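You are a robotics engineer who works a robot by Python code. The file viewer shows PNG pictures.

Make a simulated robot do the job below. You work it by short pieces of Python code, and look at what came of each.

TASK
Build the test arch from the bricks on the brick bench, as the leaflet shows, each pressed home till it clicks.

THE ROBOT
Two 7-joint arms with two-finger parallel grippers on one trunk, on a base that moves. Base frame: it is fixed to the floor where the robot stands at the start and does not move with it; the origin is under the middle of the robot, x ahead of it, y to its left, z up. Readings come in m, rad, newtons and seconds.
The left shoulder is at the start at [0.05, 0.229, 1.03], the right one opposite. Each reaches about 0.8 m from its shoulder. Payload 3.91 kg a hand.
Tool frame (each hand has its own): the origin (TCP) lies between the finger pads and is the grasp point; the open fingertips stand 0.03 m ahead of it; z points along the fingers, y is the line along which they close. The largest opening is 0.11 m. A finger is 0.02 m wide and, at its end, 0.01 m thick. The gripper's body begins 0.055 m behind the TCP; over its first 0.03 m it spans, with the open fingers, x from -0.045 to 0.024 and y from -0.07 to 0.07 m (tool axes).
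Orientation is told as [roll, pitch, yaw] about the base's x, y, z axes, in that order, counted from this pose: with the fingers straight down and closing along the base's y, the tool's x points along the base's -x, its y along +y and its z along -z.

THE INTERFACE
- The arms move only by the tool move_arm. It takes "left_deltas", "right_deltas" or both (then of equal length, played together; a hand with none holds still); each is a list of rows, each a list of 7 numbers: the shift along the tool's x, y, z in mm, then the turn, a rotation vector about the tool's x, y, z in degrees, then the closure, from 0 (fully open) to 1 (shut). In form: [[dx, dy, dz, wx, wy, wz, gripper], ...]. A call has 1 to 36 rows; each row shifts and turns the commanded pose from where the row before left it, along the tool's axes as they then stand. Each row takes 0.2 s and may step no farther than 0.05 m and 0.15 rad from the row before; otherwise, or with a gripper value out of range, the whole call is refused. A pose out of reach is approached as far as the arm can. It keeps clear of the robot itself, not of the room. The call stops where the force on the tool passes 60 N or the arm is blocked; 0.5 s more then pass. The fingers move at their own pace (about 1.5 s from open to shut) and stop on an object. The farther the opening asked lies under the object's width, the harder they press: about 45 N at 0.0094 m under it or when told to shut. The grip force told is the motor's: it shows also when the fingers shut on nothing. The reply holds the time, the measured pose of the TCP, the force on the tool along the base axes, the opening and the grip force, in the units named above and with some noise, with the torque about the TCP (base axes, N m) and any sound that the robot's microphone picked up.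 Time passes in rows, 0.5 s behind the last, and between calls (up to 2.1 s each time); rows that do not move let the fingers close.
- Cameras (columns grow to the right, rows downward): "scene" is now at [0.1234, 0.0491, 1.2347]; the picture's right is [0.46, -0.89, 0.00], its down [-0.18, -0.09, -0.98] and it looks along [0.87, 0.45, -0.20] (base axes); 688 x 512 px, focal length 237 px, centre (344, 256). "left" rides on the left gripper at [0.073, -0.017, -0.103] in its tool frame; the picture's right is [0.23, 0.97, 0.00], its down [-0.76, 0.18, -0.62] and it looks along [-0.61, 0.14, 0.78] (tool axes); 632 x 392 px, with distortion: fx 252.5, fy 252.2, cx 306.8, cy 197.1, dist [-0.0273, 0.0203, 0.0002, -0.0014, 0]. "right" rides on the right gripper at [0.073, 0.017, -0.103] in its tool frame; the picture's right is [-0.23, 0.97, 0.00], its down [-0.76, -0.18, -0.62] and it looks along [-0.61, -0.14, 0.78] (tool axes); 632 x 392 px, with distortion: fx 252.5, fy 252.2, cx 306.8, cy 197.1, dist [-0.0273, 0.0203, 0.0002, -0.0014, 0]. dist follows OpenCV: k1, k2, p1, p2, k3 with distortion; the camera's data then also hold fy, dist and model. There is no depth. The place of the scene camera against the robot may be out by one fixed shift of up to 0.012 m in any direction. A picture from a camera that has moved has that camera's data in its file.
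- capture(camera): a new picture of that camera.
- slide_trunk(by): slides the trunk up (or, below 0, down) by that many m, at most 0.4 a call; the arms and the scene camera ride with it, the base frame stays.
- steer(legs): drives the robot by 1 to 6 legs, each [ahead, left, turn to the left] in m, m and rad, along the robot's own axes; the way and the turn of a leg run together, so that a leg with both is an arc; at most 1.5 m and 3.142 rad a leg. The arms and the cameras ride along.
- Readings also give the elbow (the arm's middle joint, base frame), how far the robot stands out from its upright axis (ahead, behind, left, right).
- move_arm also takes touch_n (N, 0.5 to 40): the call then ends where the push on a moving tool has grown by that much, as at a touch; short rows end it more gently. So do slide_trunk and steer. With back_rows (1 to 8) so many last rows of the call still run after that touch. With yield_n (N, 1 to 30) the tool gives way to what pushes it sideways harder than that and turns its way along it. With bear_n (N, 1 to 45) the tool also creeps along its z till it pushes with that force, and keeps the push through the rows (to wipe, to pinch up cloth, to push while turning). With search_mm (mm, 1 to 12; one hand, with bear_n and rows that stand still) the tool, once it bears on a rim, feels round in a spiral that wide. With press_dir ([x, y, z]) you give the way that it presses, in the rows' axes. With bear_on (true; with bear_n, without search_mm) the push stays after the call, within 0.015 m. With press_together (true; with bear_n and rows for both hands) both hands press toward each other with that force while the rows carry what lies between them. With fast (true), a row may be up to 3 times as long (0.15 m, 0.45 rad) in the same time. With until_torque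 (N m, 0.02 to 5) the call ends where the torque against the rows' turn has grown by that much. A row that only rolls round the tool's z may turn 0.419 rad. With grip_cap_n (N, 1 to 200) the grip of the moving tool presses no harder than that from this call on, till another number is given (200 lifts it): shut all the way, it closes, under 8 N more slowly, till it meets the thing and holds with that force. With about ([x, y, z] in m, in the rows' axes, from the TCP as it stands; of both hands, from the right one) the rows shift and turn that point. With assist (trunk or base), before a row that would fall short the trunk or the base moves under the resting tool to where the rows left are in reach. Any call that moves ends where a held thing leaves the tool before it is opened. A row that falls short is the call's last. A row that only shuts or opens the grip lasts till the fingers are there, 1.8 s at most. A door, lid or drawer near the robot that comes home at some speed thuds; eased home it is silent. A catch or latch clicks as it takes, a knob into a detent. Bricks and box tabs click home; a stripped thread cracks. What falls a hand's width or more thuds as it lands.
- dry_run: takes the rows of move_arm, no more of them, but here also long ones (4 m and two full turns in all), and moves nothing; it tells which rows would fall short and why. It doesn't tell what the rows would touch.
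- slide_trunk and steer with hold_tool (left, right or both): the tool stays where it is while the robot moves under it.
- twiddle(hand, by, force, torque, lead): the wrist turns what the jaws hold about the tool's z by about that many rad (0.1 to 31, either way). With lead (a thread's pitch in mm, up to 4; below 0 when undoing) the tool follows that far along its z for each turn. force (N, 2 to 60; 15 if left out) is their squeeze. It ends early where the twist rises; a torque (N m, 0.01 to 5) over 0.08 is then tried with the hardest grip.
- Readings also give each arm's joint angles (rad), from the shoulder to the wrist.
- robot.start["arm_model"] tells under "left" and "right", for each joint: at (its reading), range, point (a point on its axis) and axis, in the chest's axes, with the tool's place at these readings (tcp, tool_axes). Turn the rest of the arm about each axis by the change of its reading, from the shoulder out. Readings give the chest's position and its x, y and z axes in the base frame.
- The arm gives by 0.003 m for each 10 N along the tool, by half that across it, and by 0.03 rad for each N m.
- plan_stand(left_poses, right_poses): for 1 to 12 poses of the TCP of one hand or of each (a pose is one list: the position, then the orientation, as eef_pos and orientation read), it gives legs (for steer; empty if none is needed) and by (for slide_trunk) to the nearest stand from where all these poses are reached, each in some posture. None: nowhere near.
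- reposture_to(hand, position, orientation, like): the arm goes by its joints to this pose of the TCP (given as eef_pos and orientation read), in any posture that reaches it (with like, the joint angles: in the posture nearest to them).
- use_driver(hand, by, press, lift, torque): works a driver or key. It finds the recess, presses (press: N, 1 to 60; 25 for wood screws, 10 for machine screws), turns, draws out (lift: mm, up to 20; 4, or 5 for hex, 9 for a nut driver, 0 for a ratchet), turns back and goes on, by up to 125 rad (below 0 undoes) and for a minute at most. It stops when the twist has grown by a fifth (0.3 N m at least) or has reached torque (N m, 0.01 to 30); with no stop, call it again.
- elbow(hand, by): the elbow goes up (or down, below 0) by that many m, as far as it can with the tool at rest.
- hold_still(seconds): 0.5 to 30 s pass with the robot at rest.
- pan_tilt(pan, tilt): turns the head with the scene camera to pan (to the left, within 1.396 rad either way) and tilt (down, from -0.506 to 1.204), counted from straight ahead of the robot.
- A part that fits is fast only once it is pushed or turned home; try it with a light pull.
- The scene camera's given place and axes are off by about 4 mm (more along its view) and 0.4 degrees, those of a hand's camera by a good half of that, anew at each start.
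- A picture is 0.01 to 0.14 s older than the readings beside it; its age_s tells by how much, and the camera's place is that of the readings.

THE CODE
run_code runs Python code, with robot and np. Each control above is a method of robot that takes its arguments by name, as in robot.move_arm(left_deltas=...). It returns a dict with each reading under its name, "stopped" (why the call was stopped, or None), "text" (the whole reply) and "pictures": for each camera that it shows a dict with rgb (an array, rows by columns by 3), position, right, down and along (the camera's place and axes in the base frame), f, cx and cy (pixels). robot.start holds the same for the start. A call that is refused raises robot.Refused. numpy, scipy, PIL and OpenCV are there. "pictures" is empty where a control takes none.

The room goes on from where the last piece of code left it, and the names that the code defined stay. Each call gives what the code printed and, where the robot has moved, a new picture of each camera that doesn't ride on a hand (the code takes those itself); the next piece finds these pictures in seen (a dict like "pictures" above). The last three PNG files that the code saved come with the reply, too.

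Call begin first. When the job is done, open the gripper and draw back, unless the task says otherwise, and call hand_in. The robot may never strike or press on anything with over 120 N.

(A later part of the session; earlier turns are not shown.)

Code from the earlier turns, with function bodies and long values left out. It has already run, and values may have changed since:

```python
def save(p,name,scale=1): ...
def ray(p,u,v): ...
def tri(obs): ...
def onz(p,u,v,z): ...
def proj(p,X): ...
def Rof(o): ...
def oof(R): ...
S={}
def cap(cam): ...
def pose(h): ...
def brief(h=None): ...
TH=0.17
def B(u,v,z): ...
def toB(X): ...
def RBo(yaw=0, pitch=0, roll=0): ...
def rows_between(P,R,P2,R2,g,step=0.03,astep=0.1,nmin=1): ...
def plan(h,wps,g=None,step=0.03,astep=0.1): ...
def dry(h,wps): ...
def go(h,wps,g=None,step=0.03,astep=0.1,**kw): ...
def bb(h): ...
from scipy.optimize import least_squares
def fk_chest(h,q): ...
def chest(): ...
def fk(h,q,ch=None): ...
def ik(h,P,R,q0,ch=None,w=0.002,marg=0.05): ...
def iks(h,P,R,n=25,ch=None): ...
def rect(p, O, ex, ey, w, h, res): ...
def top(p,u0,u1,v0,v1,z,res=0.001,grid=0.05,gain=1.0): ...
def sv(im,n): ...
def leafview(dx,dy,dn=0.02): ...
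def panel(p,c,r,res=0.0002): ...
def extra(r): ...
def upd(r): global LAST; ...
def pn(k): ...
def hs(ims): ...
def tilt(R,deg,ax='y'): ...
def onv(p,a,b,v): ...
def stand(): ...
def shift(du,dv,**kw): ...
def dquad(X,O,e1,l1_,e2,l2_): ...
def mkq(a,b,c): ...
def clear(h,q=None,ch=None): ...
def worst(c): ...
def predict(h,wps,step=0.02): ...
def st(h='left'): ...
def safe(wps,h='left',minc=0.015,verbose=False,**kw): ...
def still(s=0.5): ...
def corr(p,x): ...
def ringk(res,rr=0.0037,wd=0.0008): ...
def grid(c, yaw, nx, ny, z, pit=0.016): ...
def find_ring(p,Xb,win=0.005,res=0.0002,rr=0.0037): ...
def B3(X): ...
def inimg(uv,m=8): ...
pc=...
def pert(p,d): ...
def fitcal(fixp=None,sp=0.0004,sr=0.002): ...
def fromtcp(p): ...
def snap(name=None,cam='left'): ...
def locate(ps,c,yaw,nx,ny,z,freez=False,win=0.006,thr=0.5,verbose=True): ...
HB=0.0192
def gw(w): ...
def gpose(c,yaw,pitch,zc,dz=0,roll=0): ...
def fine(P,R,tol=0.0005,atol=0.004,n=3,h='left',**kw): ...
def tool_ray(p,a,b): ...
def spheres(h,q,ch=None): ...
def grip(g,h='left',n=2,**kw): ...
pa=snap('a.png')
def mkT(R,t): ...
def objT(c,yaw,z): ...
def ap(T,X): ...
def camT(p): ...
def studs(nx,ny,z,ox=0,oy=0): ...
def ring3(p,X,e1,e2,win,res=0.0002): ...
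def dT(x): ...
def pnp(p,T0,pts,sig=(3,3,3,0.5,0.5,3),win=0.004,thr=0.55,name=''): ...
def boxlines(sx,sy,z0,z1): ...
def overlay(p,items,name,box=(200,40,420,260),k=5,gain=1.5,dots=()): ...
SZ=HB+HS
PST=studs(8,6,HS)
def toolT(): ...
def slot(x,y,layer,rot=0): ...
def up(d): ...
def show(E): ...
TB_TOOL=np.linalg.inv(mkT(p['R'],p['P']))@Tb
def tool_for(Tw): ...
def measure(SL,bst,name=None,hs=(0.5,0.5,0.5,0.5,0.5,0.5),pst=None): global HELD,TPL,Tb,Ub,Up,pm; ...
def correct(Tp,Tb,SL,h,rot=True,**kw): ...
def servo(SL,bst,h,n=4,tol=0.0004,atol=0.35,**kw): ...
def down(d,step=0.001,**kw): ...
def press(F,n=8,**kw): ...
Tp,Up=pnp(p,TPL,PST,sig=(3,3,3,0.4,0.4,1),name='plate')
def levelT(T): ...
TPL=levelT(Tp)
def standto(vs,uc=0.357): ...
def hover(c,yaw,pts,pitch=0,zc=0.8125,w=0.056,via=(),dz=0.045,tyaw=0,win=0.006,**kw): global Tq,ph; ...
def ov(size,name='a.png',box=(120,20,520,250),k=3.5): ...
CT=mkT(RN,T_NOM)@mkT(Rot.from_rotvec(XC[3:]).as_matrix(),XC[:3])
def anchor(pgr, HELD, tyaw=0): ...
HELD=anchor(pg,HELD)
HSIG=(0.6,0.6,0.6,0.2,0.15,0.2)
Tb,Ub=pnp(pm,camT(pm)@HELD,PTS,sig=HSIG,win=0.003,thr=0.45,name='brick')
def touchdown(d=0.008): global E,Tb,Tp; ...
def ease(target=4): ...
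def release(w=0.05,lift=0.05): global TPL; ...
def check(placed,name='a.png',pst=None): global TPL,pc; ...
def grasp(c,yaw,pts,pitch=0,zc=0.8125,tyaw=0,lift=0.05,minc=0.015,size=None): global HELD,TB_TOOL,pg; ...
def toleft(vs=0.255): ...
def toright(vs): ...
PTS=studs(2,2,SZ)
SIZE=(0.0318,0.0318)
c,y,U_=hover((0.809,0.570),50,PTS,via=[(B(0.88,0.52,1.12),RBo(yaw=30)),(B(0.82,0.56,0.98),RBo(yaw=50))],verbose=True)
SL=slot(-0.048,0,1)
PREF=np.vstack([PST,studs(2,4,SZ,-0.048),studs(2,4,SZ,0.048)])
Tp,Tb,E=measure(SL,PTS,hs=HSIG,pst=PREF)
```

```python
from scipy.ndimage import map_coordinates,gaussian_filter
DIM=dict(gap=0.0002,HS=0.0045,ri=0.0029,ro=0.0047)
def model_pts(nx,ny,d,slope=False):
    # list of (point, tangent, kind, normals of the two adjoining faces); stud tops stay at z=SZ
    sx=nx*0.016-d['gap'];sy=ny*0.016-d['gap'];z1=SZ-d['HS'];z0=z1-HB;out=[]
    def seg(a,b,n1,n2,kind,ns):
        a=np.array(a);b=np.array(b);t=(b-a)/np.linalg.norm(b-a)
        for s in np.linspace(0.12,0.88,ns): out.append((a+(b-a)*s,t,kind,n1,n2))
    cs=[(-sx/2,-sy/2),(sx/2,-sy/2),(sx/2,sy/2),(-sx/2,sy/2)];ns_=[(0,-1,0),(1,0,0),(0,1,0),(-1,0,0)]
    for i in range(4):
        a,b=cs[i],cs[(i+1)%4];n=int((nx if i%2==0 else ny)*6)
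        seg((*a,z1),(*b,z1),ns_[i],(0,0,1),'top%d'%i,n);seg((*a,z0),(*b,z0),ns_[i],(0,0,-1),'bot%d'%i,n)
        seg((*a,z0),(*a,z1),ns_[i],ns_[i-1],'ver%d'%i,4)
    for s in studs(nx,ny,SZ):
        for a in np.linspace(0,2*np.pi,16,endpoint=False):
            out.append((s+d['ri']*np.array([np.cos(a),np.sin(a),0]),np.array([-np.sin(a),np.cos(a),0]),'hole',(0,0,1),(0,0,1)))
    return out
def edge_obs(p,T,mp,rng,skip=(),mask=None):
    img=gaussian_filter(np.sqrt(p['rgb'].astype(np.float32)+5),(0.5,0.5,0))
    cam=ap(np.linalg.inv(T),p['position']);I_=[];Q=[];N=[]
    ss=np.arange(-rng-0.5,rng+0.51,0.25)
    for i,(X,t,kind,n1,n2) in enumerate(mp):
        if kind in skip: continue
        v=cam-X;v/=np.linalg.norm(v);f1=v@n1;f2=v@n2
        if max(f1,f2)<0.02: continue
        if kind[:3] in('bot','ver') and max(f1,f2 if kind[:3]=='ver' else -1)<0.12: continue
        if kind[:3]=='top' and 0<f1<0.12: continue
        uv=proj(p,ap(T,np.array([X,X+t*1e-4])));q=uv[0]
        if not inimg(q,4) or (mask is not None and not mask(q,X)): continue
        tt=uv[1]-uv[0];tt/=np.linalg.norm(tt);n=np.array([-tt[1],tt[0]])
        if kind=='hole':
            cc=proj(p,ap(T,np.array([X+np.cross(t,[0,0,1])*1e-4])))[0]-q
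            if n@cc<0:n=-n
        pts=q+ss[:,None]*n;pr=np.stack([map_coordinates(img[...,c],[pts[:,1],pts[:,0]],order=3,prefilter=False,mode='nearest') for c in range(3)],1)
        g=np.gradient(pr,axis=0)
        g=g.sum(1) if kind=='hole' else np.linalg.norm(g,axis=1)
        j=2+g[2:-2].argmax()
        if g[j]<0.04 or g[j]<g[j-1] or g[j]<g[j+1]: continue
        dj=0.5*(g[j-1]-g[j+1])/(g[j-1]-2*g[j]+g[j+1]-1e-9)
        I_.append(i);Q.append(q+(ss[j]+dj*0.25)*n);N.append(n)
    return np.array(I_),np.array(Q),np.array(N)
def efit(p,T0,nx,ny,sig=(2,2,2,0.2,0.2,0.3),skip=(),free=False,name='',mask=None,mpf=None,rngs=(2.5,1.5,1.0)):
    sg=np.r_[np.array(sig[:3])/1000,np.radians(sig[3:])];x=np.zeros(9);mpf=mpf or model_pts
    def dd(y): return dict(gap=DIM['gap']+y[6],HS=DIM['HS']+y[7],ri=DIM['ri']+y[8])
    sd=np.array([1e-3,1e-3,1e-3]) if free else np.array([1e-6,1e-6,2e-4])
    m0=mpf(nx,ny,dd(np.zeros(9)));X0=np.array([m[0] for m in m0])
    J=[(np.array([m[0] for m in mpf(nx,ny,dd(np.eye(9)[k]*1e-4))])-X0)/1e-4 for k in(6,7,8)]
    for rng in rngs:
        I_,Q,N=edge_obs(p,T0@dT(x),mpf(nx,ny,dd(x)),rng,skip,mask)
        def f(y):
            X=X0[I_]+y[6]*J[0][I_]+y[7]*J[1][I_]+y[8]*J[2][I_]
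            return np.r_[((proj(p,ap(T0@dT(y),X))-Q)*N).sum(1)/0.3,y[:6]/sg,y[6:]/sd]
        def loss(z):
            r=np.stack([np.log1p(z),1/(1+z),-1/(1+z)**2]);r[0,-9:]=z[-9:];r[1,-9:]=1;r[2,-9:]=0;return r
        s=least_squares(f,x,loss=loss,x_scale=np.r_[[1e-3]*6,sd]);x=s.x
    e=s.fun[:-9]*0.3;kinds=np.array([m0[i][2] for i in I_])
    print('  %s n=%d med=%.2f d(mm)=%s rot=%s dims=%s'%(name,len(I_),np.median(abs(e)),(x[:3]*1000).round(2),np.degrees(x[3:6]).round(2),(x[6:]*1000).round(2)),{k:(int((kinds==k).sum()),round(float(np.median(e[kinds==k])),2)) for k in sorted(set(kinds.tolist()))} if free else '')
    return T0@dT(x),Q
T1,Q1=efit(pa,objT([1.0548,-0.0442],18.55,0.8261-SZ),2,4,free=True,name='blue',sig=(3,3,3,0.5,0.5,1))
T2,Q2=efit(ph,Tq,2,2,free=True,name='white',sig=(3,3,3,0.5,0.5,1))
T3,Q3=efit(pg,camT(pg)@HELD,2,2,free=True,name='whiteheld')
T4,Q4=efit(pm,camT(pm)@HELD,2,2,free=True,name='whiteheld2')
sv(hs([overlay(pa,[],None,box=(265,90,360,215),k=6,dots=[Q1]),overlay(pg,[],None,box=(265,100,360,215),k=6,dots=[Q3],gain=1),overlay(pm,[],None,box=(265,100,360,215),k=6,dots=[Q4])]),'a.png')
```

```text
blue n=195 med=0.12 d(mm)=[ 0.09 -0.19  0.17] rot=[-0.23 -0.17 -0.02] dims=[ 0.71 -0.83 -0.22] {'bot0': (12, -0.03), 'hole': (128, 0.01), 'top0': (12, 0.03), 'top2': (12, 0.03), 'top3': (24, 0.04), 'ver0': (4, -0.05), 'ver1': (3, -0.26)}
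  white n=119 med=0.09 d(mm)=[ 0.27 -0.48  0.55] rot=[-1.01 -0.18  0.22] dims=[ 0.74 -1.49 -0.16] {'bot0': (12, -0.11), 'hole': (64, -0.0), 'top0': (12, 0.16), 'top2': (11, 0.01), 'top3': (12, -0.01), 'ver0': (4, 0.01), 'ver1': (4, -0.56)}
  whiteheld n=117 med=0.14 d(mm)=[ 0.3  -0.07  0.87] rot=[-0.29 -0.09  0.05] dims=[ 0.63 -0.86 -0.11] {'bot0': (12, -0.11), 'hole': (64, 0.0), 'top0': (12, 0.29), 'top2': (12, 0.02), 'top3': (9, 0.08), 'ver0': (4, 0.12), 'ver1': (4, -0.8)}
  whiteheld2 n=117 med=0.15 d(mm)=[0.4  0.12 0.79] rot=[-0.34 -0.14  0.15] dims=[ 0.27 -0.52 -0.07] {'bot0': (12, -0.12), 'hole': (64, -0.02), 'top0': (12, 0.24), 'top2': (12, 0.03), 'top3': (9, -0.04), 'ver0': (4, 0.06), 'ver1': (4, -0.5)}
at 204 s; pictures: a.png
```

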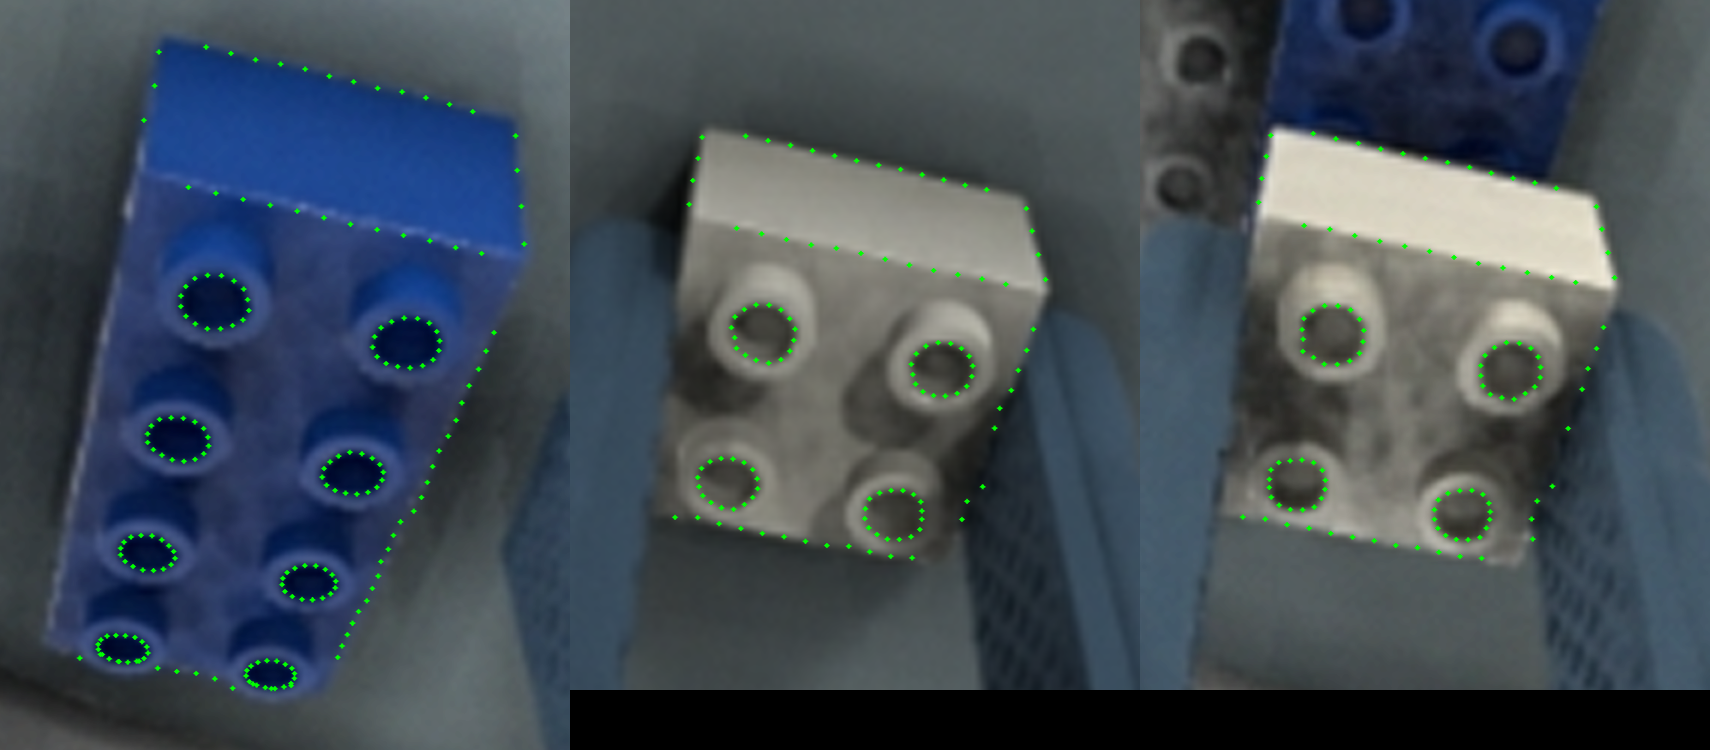

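```python
DIM.update(gap=0.0008,HS=0.0037,ri=0.00275)
NXY=(2,2);SKIP=('top1','top3','bot1','bot3');MPF=None
def measure(SL,bst=None,hs=(0.7,0.7,0.7,0.25,0.15,0.25),pst=None):
    global pm,Tb,Ub,Up
    pm=snap()
    Tp,Up=pnp(pm,TPL,PREF,sig=(3,3,3,0.4,0.4,1),name='plate')
    Tb,Ub=efit(pm,camT(pm)@HELD,*NXY,sig=hs,skip=SKIP,name='brick',mpf=MPF)
    E=np.linalg.inv(Tp@SL)@Tb
    print('  brick vs slot',show(E))
    return Tp,Tb,E
def refit(p):
    global HELD,TB_TOOL
    T,Q=efit(p,camT(p)@HELD,*NXY,sig=(2,2,2,0.05,0.05,0.1),skip=SKIP,name='refit',mpf=MPF)
    HELD=np.linalg.inv(camT(p))@T;TB_TOOL=CT@HELD;print('  in tool',TB_TOOL[:3,3]*1000);return T,Q
refit(pm)
Tp,Tb,E=servo(SL,PTS,0.0065,n=3,tol=0.0006,atol=0.5)
ov(SIZE,box=(60,20,420,250))
if np.abs(E[:2,3]).max()<0.001: touchdown()
st()
```

```text
refit n=108 med=0.19 d(mm)=[ 0.42 -0.25  1.43] rot=[-0.04 -0.01  0.03] dims=[-0.    0.    0.04] 
  in tool [ 2.4659 -0.5405 34.9513]
  plate n=34 rms=0.19 med=0.13 d(mm)=[1.06 0.13 2.28] rot=[0.04 0.03 0.29]
  brick n=108 med=0.14 d(mm)=[ 0.07 -0.27  0.15] rot=[-0.51 -0.09  0.09] dims=[-0.    0.    0.06] 
  brick vs slot xyz(mm) [-0.48 -1.72 20.49] rot(deg) [-0.34 -0.04 -0.04]
  plate n=33 rms=0.20 med=0.10 d(mm)=[ 1.67 -0.05 -0.24] rot=[ 0.11 -0.04  0.23]
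  brick n=107 med=0.14 d(mm)=[ 0.07 -0.3   0.18] rot=[-0.53 -0.09  0.1 ] dims=[-0.    0.    0.06] 
  brick vs slot xyz(mm) [0.76 1.34 6.94] rot(deg) [-0.46 -0.04 -0.07]
  plate n=33 rms=0.21 med=0.11 d(mm)=[2.21 0.15 0.39] rot=[0.14 0.06 0.2 ]
  brick n=108 med=0.13 d(mm)=[ 0.07 -0.31  0.18] rot=[-0.55 -0.09  0.1 ] dims=[-0.    0.    0.07] 
  brick vs slot xyz(mm) [0.23 0.05 6.12] rot(deg) [-0.03 -0.19 -0.06]
left B [1.0311 0.1836 0.8679] rpy [-0.11 -0.8  10.66] F [-0.9  0.3  1. ] T [-0.   -0.02  0.02] w 0.0303 gf 45.1 elb [0.773 0.291 1.176]
   q [1.004, 1.016, -1.375, 0.976, -1.662, 1.155, -2.484] clear (0.02, 'leaf', 'fore') chest [ 0.3552 -0.0247  1.2702]
  >> stopped in row 6 (left hand): the force on the tool changed by as much as was asked; the commanded pose now lies on the row's line, as far along as the tool got
STOP stopped in row 6 (left hand): the force on the tool changed by as much as was asked; the commanded pose now lies on the row's line, as far along as the tool got
F [-0.35, 0.24, 0.22]
  plate n=32 rms=0.19 med=0.10 d(mm)=[1.67 0.01 0.28] rot=[0.21 0.01 0.2 ]
  brick n=108 med=0.15 d(mm)=[ 0.06 -0.25  0.15] rot=[-0.43 -0.09  0.09] dims=[-0.    0.    0.06] 
  brick vs slot xyz(mm) [-0.57  0.37  5.59] rot(deg) [ 0.07 -0.16 -0.07]
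left B [1.0316 0.1857 0.8673] rpy [-0.11 -0.8  10.66] F [-0.6 -0.6  1. ] T [ 0.01  0.03 -0.02] w 0.0303 gf 44.7 elb [0.773 0.291 1.176]
   q [1.004, 1.016, -1.374, 0.972, -1.66, 1.155, -2.487] clear (0.02, 'leaf', 'fore') chest [ 0.3552 -0.0246  1.2702]
at 209 s; pictures: scene, a.png
```

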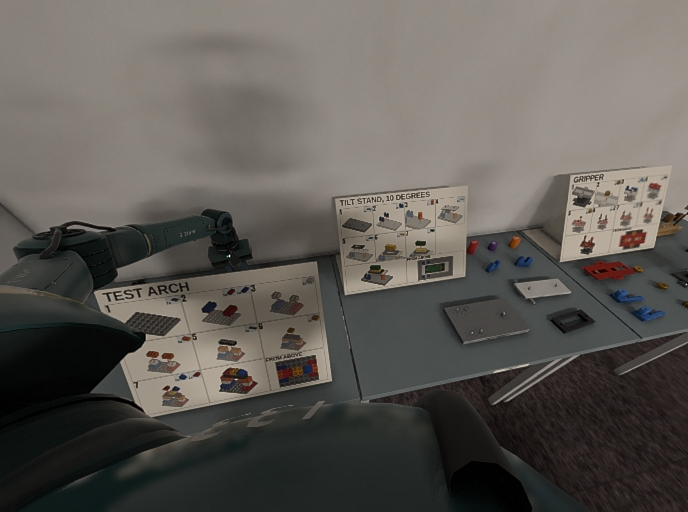

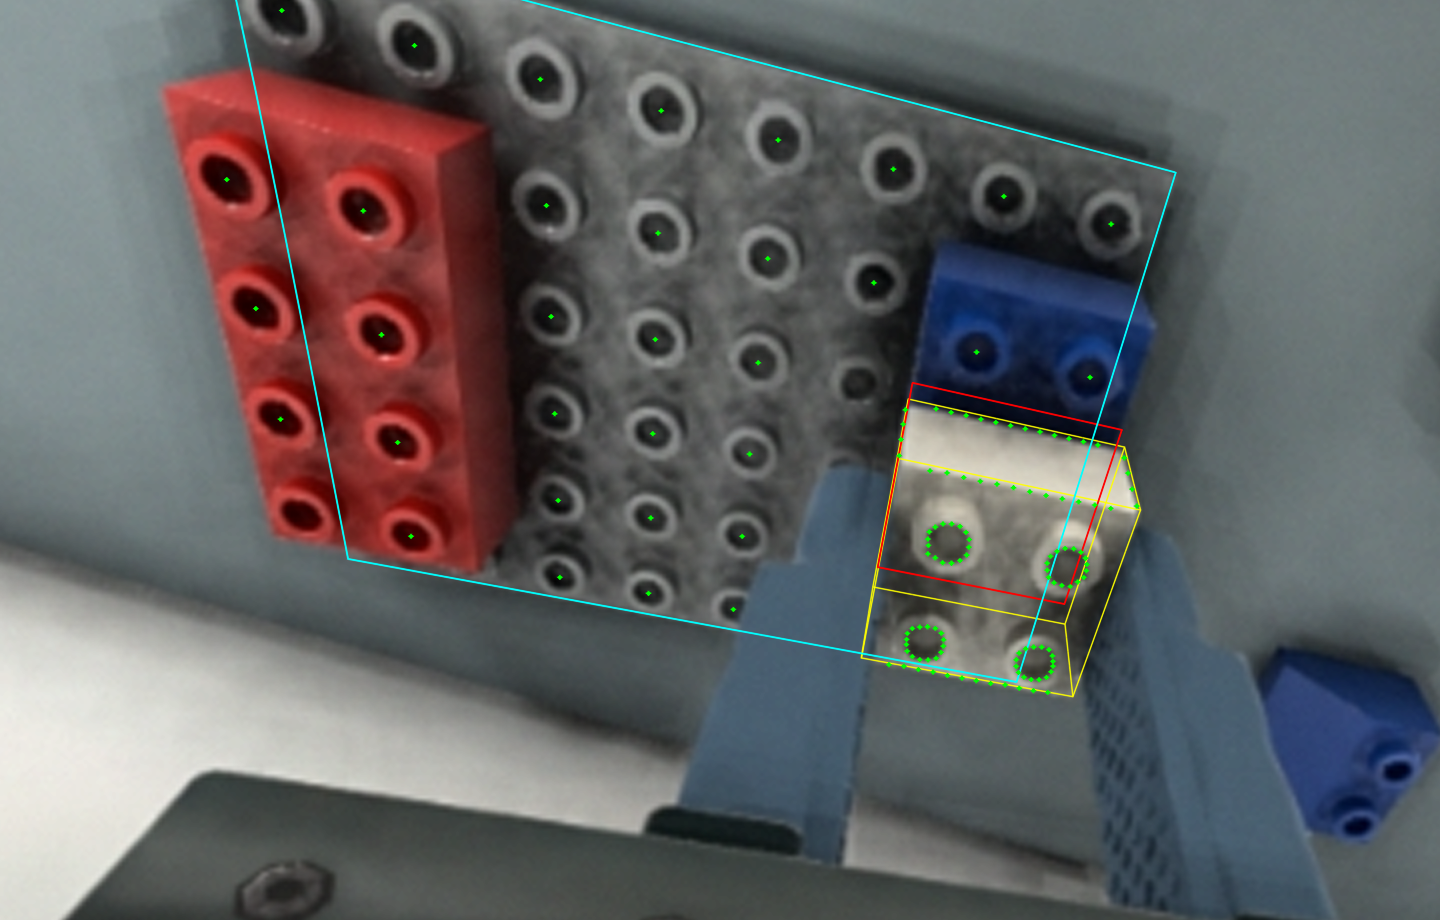

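```python
r=press(12,n=6);Tp,Tb,E=measure(SL)
```

```text
left B [1.0318 0.1856 0.8672] rpy [ 0.06 -0.57 10.66] F [-3.   0.5 11.5] T [0.11 0.24 0.01] w 0.0303 gf 45.1 elb [0.773 0.288 1.174]
   q [1.004, 1.005, -1.372, 0.955, -1.656, 1.159, -2.494] clear (0.02, 'leaf', 'fore') chest [ 0.3548 -0.0256  1.271 ]
  plate n=33 rms=0.17 med=0.09 d(mm)=[0.92 0.56 0.09] rot=[0.14 0.01 0.15]
  brick n=108 med=0.14 d(mm)=[ 0.07 -0.29  0.17] rot=[-0.53 -0.09  0.13] dims=[-0.    0.    0.06] 
  brick vs slot xyz(mm) [-0.55  0.42  5.49] rot(deg) [-0.22 -0.09  0.12]
at 210 s; pictures: scene
```

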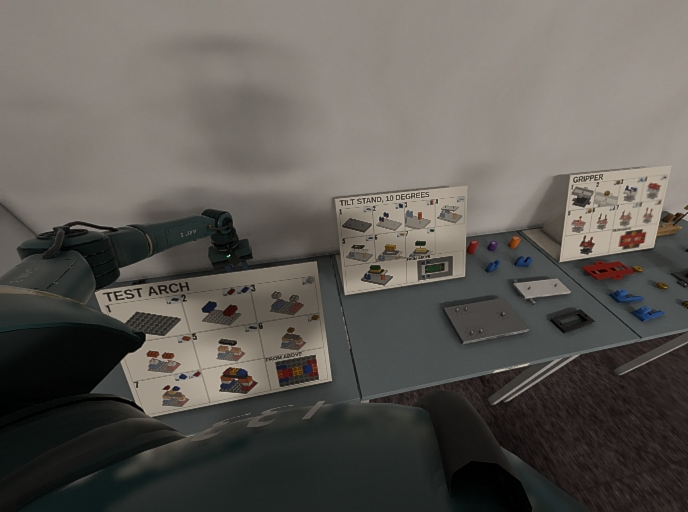

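```python
def nudge(dx,dy,dz,**kw): # in plate axes, m
    P,R=pose('left');return go('left',[(P+TPL[:3,:3]@np.array([dx,dy,dz]),R)],**kw)
nudge(0,0,0.0055);still();Tp,Tb,E=measure(SL)
for i in range(4):
    ex_,ey_=E[0,3]-0.0,E[1,3]+0.0005
    if max(abs(ex_),abs(ey_))<0.0003: break
    nudge(-0.8*ex_,-0.8*ey_,0.0075-E[2,3]);still();Tp,Tb,E=measure(SL)
touchdown();st()
```

```text
plate n=33 rms=0.21 med=0.12 d(mm)=[ 1.14 -0.16  1.34] rot=[0.26 0.02 0.29]
  brick n=108 med=0.15 d(mm)=[ 0.07 -0.29  0.17] rot=[-0.53 -0.09  0.12] dims=[-0.    0.    0.07] 
  brick vs slot xyz(mm) [-0.45  0.37  5.59] rot(deg) [-0.04 -0.19 -0.01]
  plate n=33 rms=0.21 med=0.13 d(mm)=[1.91 0.17 0.91] rot=[0.12 0.06 0.15]
  brick n=108 med=0.14 d(mm)=[ 0.06 -0.29  0.18] rot=[-0.54 -0.09  0.1 ] dims=[-0.    0.    0.07] 
  brick vs slot xyz(mm) [ 0.09 -1.01  6.64] rot(deg) [ 0.04 -0.14  0.01]
  plate n=32 rms=0.21 med=0.10 d(mm)=[1.13 0.82 0.11] rot=[0.16 0.   0.15]
  brick n=108 med=0.14 d(mm)=[ 0.09 -0.34  0.26] rot=[-0.56 -0.1   0.12] dims=[-0.    0.    0.07] 
  brick vs slot xyz(mm) [0.54 0.04 7.87] rot(deg) [-0.01 -0.15  0.02]
  plate n=33 rms=0.19 med=0.10 d(mm)=[ 0.35 -0.59  0.86] rot=[ 0.14 -0.02  0.23]
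  brick n=108 med=0.14 d(mm)=[ 0.08 -0.31  0.21] rot=[-0.55 -0.1   0.13] dims=[-0.    0.    0.07] 
  brick vs slot xyz(mm) [-0.85 -0.67  6.72] rot(deg) [-0.02 -0.16  0.02]
  plate n=33 rms=0.21 med=0.11 d(mm)=[1.94 0.13 0.7 ] rot=[ 0.1  -0.06  0.13]
  brick n=108 med=0.15 d(mm)=[ 0.08 -0.33  0.23] rot=[-0.56 -0.1   0.11] dims=[-0.    0.    0.07] 
  brick vs slot xyz(mm) [0.5  0.08 7.81] rot(deg) [-0.01 -0.19  0.  ]
  >> stopped in row 7 (left hand): the force on the tool changed by as much as was asked; the commanded pose now lies on the row's line, as far along as the tool got
STOP stopped in row 7 (left hand): the force on the tool changed by as much as was asked; the commanded pose now lies on the row's line, as far along as the tool got
F [0.02, -0.07, -0.14]
  plate n=33 rms=0.21 med=0.13 d(mm)=[2.18 0.57 0.82] rot=[0.09 0.04 0.1 ]
  brick n=108 med=0.15 d(mm)=[ 0.07 -0.25  0.21] rot=[-0.4  -0.09  0.1 ] dims=[-0.    0.    0.06] 
  brick vs slot xyz(mm) [ 0.34 -0.67  5.05] rot(deg) [ 0.11 -0.2   0.  ]
left B [1.0293 0.184  0.8662] rpy [-0.17 -0.8  10.6 ] F [-0.2 -0.2  0.2] T [-0.01  0.    0.  ] w 0.0303 gf 44.9 elb [0.775 0.291 1.176]
   q [1.0, 1.016, -1.372, 0.976, -1.662, 1.154, -2.484] clear (0.019, 'leaf', 'fore') chest [ 0.3558 -0.0246  1.2699]
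at 218 s; pictures: scene
```

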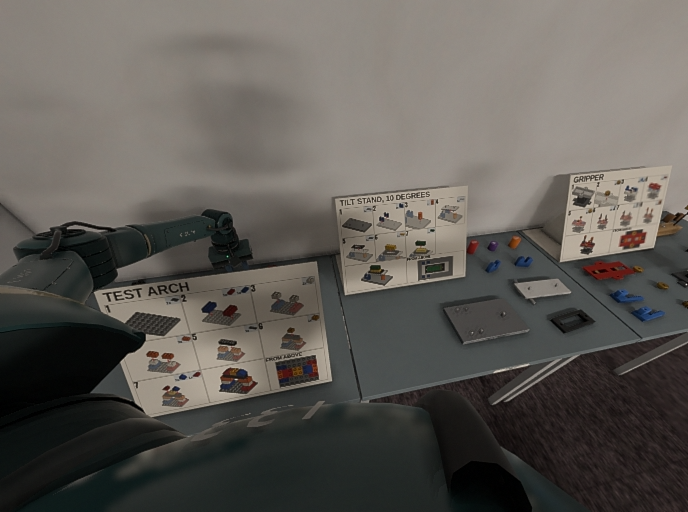

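```python
r=press(12,n=6);Tp,Tb,E=measure(SL)
if E[2,3]<0.005 and 'click' not in r['text']:
    r=press(25,n=8);Tp,Tb,E=measure(SL)
```

```text
left B [1.0297 0.1843 0.8643] rpy [-0.11 -1.03 10.54] F [-0.9 -0.1 12.7] T [ 0.01 -0.03 -0.03] w 0.0303 gf 45.3 elb [0.777 0.29  1.175]
   q [0.997, 1.011, -1.37, 0.965, -1.662, 1.147, -2.487] clear (0.019, 'leaf', 'fore') chest [ 0.3536 -0.0247  1.2713]
  plate n=32 rms=0.21 med=0.12 d(mm)=[ 0.56 -0.4   0.2 ] rot=[ 0.16 -0.01  0.1 ]
  brick n=108 med=0.14 d(mm)=[ 0.06 -0.25  0.2 ] rot=[-0.43 -0.09  0.13] dims=[-0.    0.    0.06] 
  brick vs slot xyz(mm) [ 0.35 -0.67  3.86] rot(deg) [ 0.33 -0.28  0.06]
  >> heard: click
left B [1.0305 0.1824 0.862 ] rpy [ 0.06 -0.74 10.66] F [-1.6  2.4 24. ] T [ 0.2   0.39 -0.11] w 0.0303 gf 44.8 elb [0.776 0.284 1.173]
   q [0.995, 0.993, -1.37, 0.934, -1.658, 1.15, -2.503] clear (0.018, 'leaf', 'fore') chest [ 0.3517 -0.0241  1.272 ]
  plate n=33 rms=0.23 med=0.12 d(mm)=[ 1.44  0.26 -0.63] rot=[0.18 0.01 0.19]
  brick n=108 med=0.15 d(mm)=[-0.02 -0.06 -0.15] rot=[-0.48 -0.05  0.08] dims=[-0.    0.    0.06] 
  brick vs slot xyz(mm) [ 0.26 -0.44  1.03] rot(deg) [-0.05  0.04  0.06]
at 221 s; pictures: scene
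```

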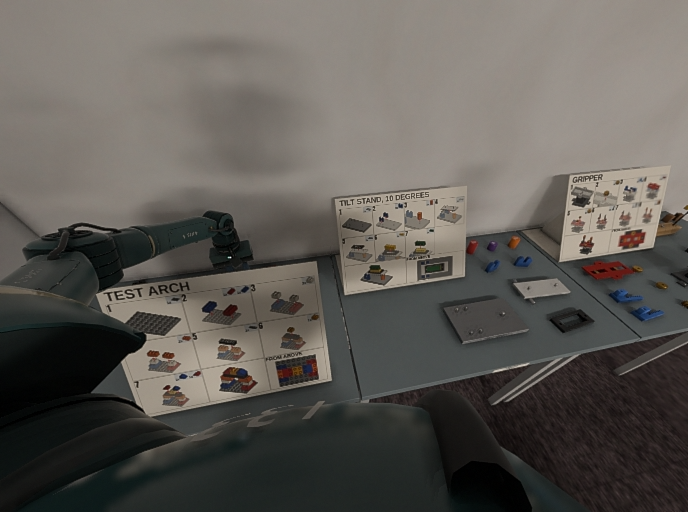

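```python
release()
def check(placed,name='a.png'):
    global TPL,pc
    still();pc=snap(name)
    Tp,Up=pnp(pc,TPL,PREF,sig=(3,3,3,0.4,0.4,1),name='plate')
    for nm,sl,nxy in placed: efit(pc,Tp@sl,*nxy,sig=(2,2,2,0.3,0.3,1),name=nm)
    TPL=levelT(Tp);print('  plate now',toB(TPL[:3,3]),np.degrees(np.arctan2(TPL[1,0],TPL[0,0])-TH)+90)
check([('white',SL,(2,2))],'c.png')
toleft()
c,y,U_=hover((0.693,0.494),50,PTS,via=[(B(0.86,0.52,1.13),RBo(yaw=20)),(B(0.72,0.52,1.0),RBo(yaw=40))],verbose=True)
overlay(ph,[(Tq,boxlines(*SIZE,0,HB),(255,255,0))],'a.png',box=(150,0,480,240),k=3,dots=[U_]);
```

```text
F [-2.4  1.8 26.3] pos [1.0305 0.1824 0.862 ]
  F [2.8 0.2 8.1] pos [1.0308 0.1821 0.862 ]
  F [ 1.  -1.1  6.7] pos [1.0308 0.1821 0.8621]
  F [-1.  -0.2  5.4] pos [1.0308 0.182  0.862 ]
left B [1.0297 0.184  0.9101] rpy [ 0.23 -0.63 10.66] F [-0.1 -1.  -0.3] T [-0.01  0.01  0.02] w 0.0504 gf 0.0 elb [0.769 0.306 1.197]
   q [1.065, 1.086, -1.356, 1.087, -1.679, 1.246, -2.435] clear (0.04, 'wall', 'body') chest [ 0.3558 -0.0229  1.2693]
  plate n=32 rms=0.14 med=0.09 d(mm)=[2.07 2.33 0.82] rot=[0.36 0.02 0.27]
  white n=118 med=0.13 d(mm)=[ 0.2  -0.62  1.68] rot=[-0.42  0.12  0.28] dims=[-0.   -0.    0.03] 
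  plate now [1.0393 0.1359 0.8075] 10.792880255039108
left B [0.9598 0.2013 1.1493] rpy [-0.17 -0.52 10.31] F [-0.7 -0.6 -0.4] T [ 0.02 -0.01  0.02] w 0.0504 gf 0.1 elb [0.725 0.375 1.264]
   q [1.386, 1.407, -1.141, 1.602, -1.597, 1.812, -2.253] clear (0.11, 'wall', 'body') chest [ 0.3566 -0.0239  1.2702]
chest [ 0.3566 -0.0239  1.2702] heading -30.0 Lshoulder [0.5144 0.1494 1.2702] out [0.464, 0.295, 0.586, 0.596]
None
chest [0.3546 0.0811 1.2702] heading -30.1 Lshoulder [0.5127 0.2541 1.2701] out [0.464, 0.295, 0.586, 0.596]
left B [0.9592 0.3057 1.148 ] rpy [-0.17 -0.29 10.2 ] F [-0.2  0.6  0. ] T [-0.01  0.02  0.02] w 0.0504 gf 0.1 elb [0.725 0.479 1.267]
   q [1.386, 1.405, -1.141, 1.6, -1.597, 1.812, -2.255] clear (0.112, 'wall', 'body') chest [0.3546 0.0811 1.2702]
  -> [0.86 0.52 1.13] worst (0.061, 'lwall', 'upper') ikerr 0.0 q [ 1.35  2.01 -1.3   1.66 -1.47  1.63 -2.59] elb [0.563 0.559 1.3  ]
  -> [0.72 0.52 1.  ] worst (0.057, 'lwall', 'upper') ikerr 0.0 q [ 1.39  2.39 -1.81  2.07 -1.63  1.18 -2.24] elb [0.444 0.555 1.304]
  -> [0.693 0.494 0.882] worst (0.058, 'lwall', 'upper') ikerr 0.0 q [ 1.53  2.28 -2.28  2.02 -1.92  0.9  -1.89] elb [0.471 0.562 1.264]
 every row is in reach
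left B [0.6965 0.4945 0.8819] rpy [ 0.11  0.11 50.19] F [-1.  -0.2  0.2] T [-0.03  0.01  0.  ] w 0.0564 gf 0.0 elb [0.483 0.564 1.274]
   q [1.487, 2.241, -2.274, 2.007, -1.901, 0.864, -1.871] clear (0.057, 'lwall', 'upper') chest [0.3547 0.0811 1.2701]
  loose n=4 rms=0.04 med=0.01 d(mm)=[0.2  0.73 0.53] rot=[  0.14   0.07 -10.88]
  brick at [0.6936 0.4944 0.802 ] 39.12
at 237 s; pictures: scene, c.png, a.png
```

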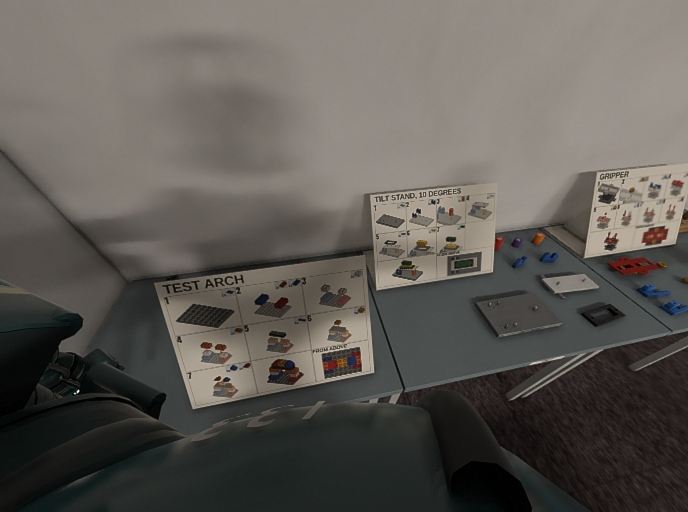

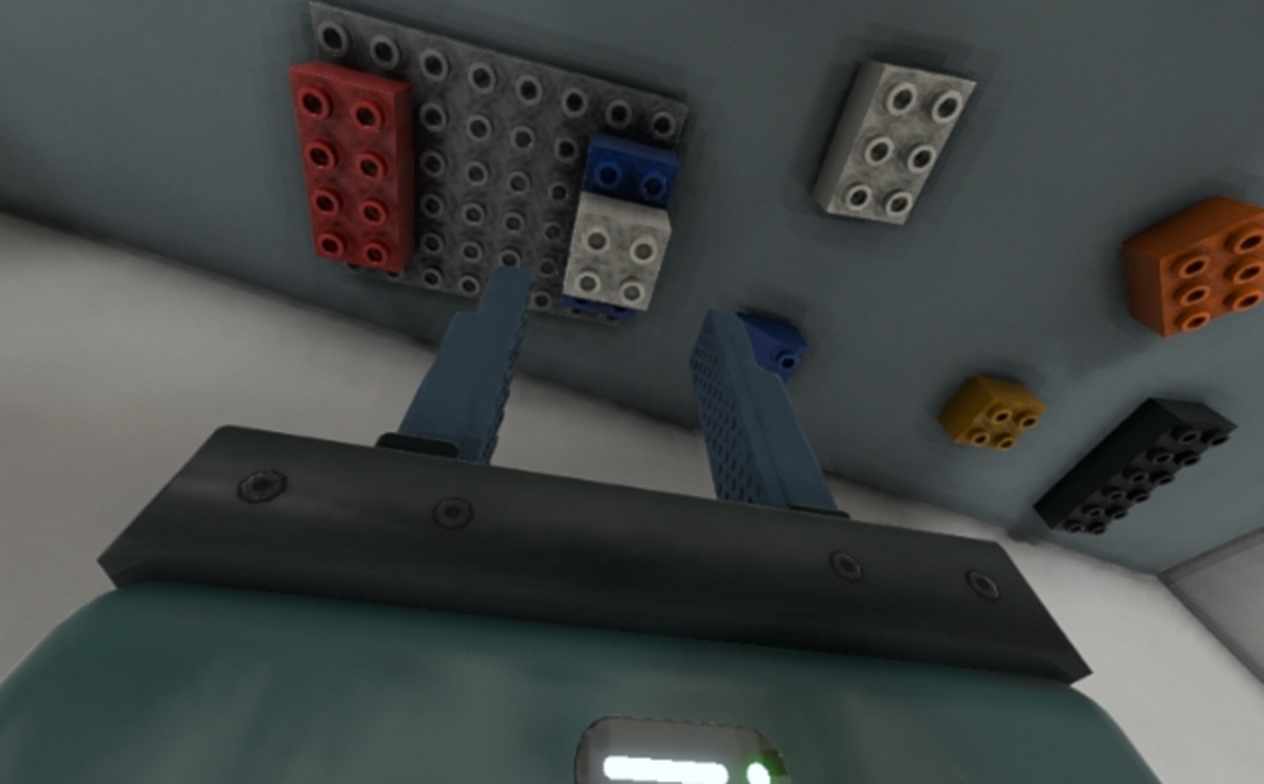

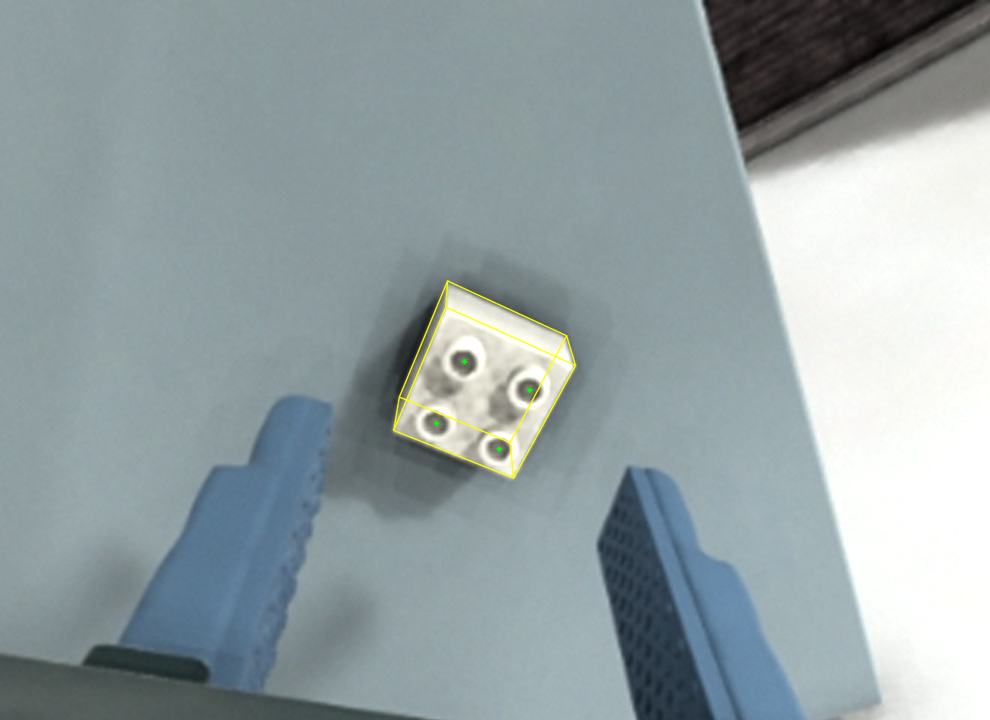

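```python
def efit(p,T0,nx,ny,sig=(2,2,2,0.2,0.2,0.3),skip=(),free=False,name='',mask=None,mpf=None,rngs=(2.5,1.5,1.0)):
    sg=np.r_[np.array(sig[:3])/1000,np.radians(sig[3:])];x=np.zeros(9);mpf=mpf or model_pts
    def dd(y): return dict(gap=DIM['gap']+y[6],HS=DIM['HS']+y[7],ri=DIM['ri']+y[8])
    sd=np.array([1e-3,1e-3,1e-3]) if free else np.array([4e-4,1e-4,2e-4])
    m0=mpf(nx,ny,dd(np.zeros(9)));X0=np.array([m[0] for m in m0])
    J=[(np.array([m[0] for m in mpf(nx,ny,dd(np.eye(9)[k]*1e-4))])-X0)/1e-4 for k in(6,7,8)]
    for rng in rngs:
        I_,Q,N=edge_obs(p,T0@dT(x),mpf(nx,ny,dd(x)),rng,skip,mask)
        def f(y):
            X=X0[I_]+y[6]*J[0][I_]+y[7]*J[1][I_]+y[8]*J[2][I_]
            return np.r_[((proj(p,ap(T0@dT(y),X))-Q)*N).sum(1)/0.45,y[:6]/sg,y[6:]/sd]
        def loss(z):
            r=np.stack([np.log1p(z),1/(1+z),-1/(1+z)**2]);r[0,-9:]=z[-9:];r[1,-9:]=1;r[2,-9:]=0;return r
        s=least_squares(f,x,loss=loss,x_scale=np.r_[[1e-3]*6,sd]);x=s.x
    e=s.fun[:-9]*0.45
    print('  %s n=%d med=%.2f d(mm)=%s rot=%s dims=%s'%(name,len(I_),np.median(abs(e)),(x[:3]*1000).round(2),np.degrees(x[3:6]).round(2),(x[6:]*1000).round(2)))
    return T0@dT(x),Q
Tp_,_=pnp(pc,TPL,PREF,sig=(3,3,3,0.4,0.4,1),name='plate');efit(pc,Tp_@SL,2,2,sig=(2,2,2,0.3,0.3,1),name='white placed')
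Tp_,_=pnp(pm,TPL,PREF,sig=(3,3,3,0.4,0.4,1),name='plate');efit(pm,Tp_@SL,2,2,sig=(2,2,2,0.3,0.3,1),skip=SKIP,name='white placed, held')
def grasp(c,yaw,pitch=0,zc=0.8125,tyaw=0,lift=0.05,minc=0.015,roll=0):
    global HELD,TB_TOOL,pg
    P,R=gpose(c,yaw+tyaw,pitch,zc)
    r=safe([(P,R)],step=0.01,touch_n=6,minc=minc)
    if r['stopped']: snap('a.png');raise RuntimeError('touched')
    fine(P,R,tol=0.0015,atol=0.007);still();p=snap()
    T,U_=efit(p,objT(c,yaw,0.802),*NXY,sig=(3,3,1,0.2,0.2,3),name='before',rngs=(4,2.5,1.5,1),mpf=MPF)
    grip(1.0);still();st();pg=snap()
    Tb,U_=efit(pg,T,*NXY,sig=(2,2,1,0.2,0.2,2),skip=SKIP,name='gripped',rngs=(4,2.5,1.5,1),mpf=MPF)
    HELD=anchor(pg,np.linalg.inv(camT(pg))@Tb,tyaw)
    print('  kinematic depth',(pg['P'][2]-0.8022)*1000,'vision',-(pg['R']@(CT@HELD)[:3,3])[2]*1000)
    P,R=pose('left');go('left',[(P+[0,0,lift],R)],step=0.015);still();st();p=snap()
    Tb,U_=refit(p)
    overlay(p,[(Tb,boxlines(*SIZE,0,HB),(255,255,0))],'b.png',box=(200,60,440,240),k=4,dots=[U_])
grasp(c,y)
safe([(B(0.72,0.52,1.0),RBo(yaw=35)),(B(0.88,0.51,1.14),RBo(yaw=20))],astep=0.13)
toright(0.09)
SL=slot(0.048,0,1)
PREF=np.vstack([PST,studs(2,4,SZ,-0.048),studs(2,4,SZ,0.048),studs(2,2,SZ+HB,-0.048)])
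safe([tool_for(up(0.12)@TPL@SL),tool_for(up(0.02)@TPL@SL)],verbose=True,minc=0.012);still()
Tp,Tb,E=measure(SL)
ov(SIZE,box=(200,20,560,250))
```

```text
plate n=32 rms=0.14 med=0.09 d(mm)=[0.   0.   0.82] rot=[0.36 0.02 0.  ]
  white placed n=118 med=0.07 d(mm)=[ 0.16 -0.06  0.51] rot=[-0.26 -0.02  0.26] dims=[-0.41 -0.04  0.04]
  plate n=33 rms=0.23 med=0.12 d(mm)=[-0.63 -2.06 -0.63] rot=[ 0.19  0.01 -0.08]
  white placed, held n=108 med=0.16 d(mm)=[ 0.27 -0.2   0.6 ] rot=[-0.18 -0.11  0.1 ] dims=[-0.17  0.04  0.07]
left B [0.69   0.4948 0.8401] rpy [ 0.    0.06 39.36] F [-0.1 -0.4 -0.4] T [ 0.04 -0.03  0.01] w 0.0564 gf 0.1 elb [0.504 0.564 1.255]
   q [1.543, 2.157, -2.445, 1.923, -1.958, 0.74, -2.0] clear (0.055, 'lwall', 'upper') chest [0.3548 0.0815 1.2674]
  fine err [0.7 1.1 0. ] [0.02 0.24 0.01] 2
  before n=119 med=0.11 d(mm)=[ 0.35 -0.77  0.52] rot=[-0.2   0.02  0.28] dims=[-0.06 -0.05  0.07]
left B [0.6946 0.4957 0.8375] rpy [-0.23 -0.17 39.3 ] F [-0.8 -0.5  0.6] T [-0.02  0.01  0.  ] w 0.0302 gf 44.8 elb [0.509 0.563 1.253]
   q [1.543, 2.147, -2.445, 1.911, -1.95, 0.728, -2.005] clear (0.055, 'lwall', 'upper') chest [0.3549 0.0815 1.2674]
  gripped n=105 med=0.12 d(mm)=[ 0.69  0.56 -0.58] rot=[-0.11 -0.04  0.15] dims=[ 0.07 -0.05  0.05]
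  anchor change deg [-0.27  0.3   0.35]
  kinematic depth 35.3 vision 36.532599691322
left B [0.6928 0.4968 0.8884] rpy [-0.29 -0.23 39.13] F [-0.2  0.3 -0.1] T [ 0.02 -0.    0.04] w 0.0302 gf 44.8 elb [0.482 0.562 1.281]
   q [1.436, 2.246, -2.241, 2.023, -1.883, 0.84, -2.065] clear (0.057, 'lwall', 'upper') chest [0.3552 0.0808 1.2692]
  refit n=103 med=0.14 d(mm)=[-0.03  0.1  -0.25] rot=[-0.01 -0.    0.03] dims=[-0.02  0.01  0.03]
  in tool [ 1.8104 -0.42   36.7797]
left B [0.8819 0.5086 1.1391] rpy [ 0.4   0.06 20.17] F [ 0.5  0.2 -1. ] T [0. 0. 0.] w 0.0302 gf 45.5 elb [0.583 0.554 1.302]
   q [1.258, 1.937, -1.194, 1.609, -1.461, 1.656, -2.567] clear (0.066, 'lwall', 'upper') chest [0.3554 0.0815 1.2662]
left B [0.9588 0.329  1.1492] rpy [-0.34 -0.17 10.08] F [-0.2  0.2 -0.2] T [0.03 0.01 0.01] w 0.0302 gf 45.2 elb [0.715 0.488 1.265]
   q [1.253, 1.443, -1.002, 1.585, -1.607, 1.819, -2.316] clear (0.112, 'wall', 'body') chest [0.3545 0.0807 1.2715]
chest [0.3545 0.0807 1.2715] heading -30.1 Lshoulder [0.5125 0.2538 1.2715] out [0.453, 0.295, 0.586, 0.596]
None
chest [ 0.3569 -0.0833  1.273 ] heading -30.0 Lshoulder [0.5147 0.09   1.2731] out [0.453, 0.295, 0.586, 0.597]
left B [0.9617 0.166  1.1497] rpy [-0.34 -0.17 10.14] F [ 0.6 -0.4  0.8] T [0.04 0.01 0.03] w 0.0302 gf 45.0 elb [0.715 0.328 1.265]
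   q [1.251, 1.445, -1.002, 1.585, -1.607, 1.817, -2.316] clear (0.11, 'wall', 'body') chest [ 0.3569 -0.0833  1.273 ]
  -> [1.05  0.089 0.983] worst (0.02, 'wall', 'body') ikerr 0.0 q [ 1.11  1.02 -1.14  1.08 -1.8   1.49 -2.41] elb [0.784 0.228 1.202]
  -> [1.05  0.089 0.883] worst (0.019, 'leaf', 'fore') ikerr 0.0 q [ 0.98  0.89 -1.17  0.87 -1.81  1.28 -2.49] elb [0.784 0.199 1.163]
 every row is in reach
left B [1.0491 0.0889 0.8805] rpy [ 0.11 -0.23 10.66] F [ 0.3  0.  -0.1] T [-0.02  0.   -0.01] w 0.0302 gf 45.3 elb [0.784 0.2   1.16 ]
   q [0.972, 0.885, -1.154, 0.864, -1.817, 1.283, -2.496] clear (0.017, 'leaf', 'fore') chest [ 0.3569 -0.0833  1.273 ]
  plate n=26 rms=0.16 med=0.11 d(mm)=[-0.43 -1.14  0.29] rot=[ 0.04 -0.27 -0.28]
  brick n=108 med=0.14 d(mm)=[ 0.11 -0.08  0.21] rot=[-0.28 -0.02  0.17] dims=[-0.33  0.03  0.09]
  brick vs slot xyz(mm) [ 1.56  3.02 17.85] rot(deg) [-0.2   0.17  0.28]
at 254 s; pictures: scene, b.png, a.png
```

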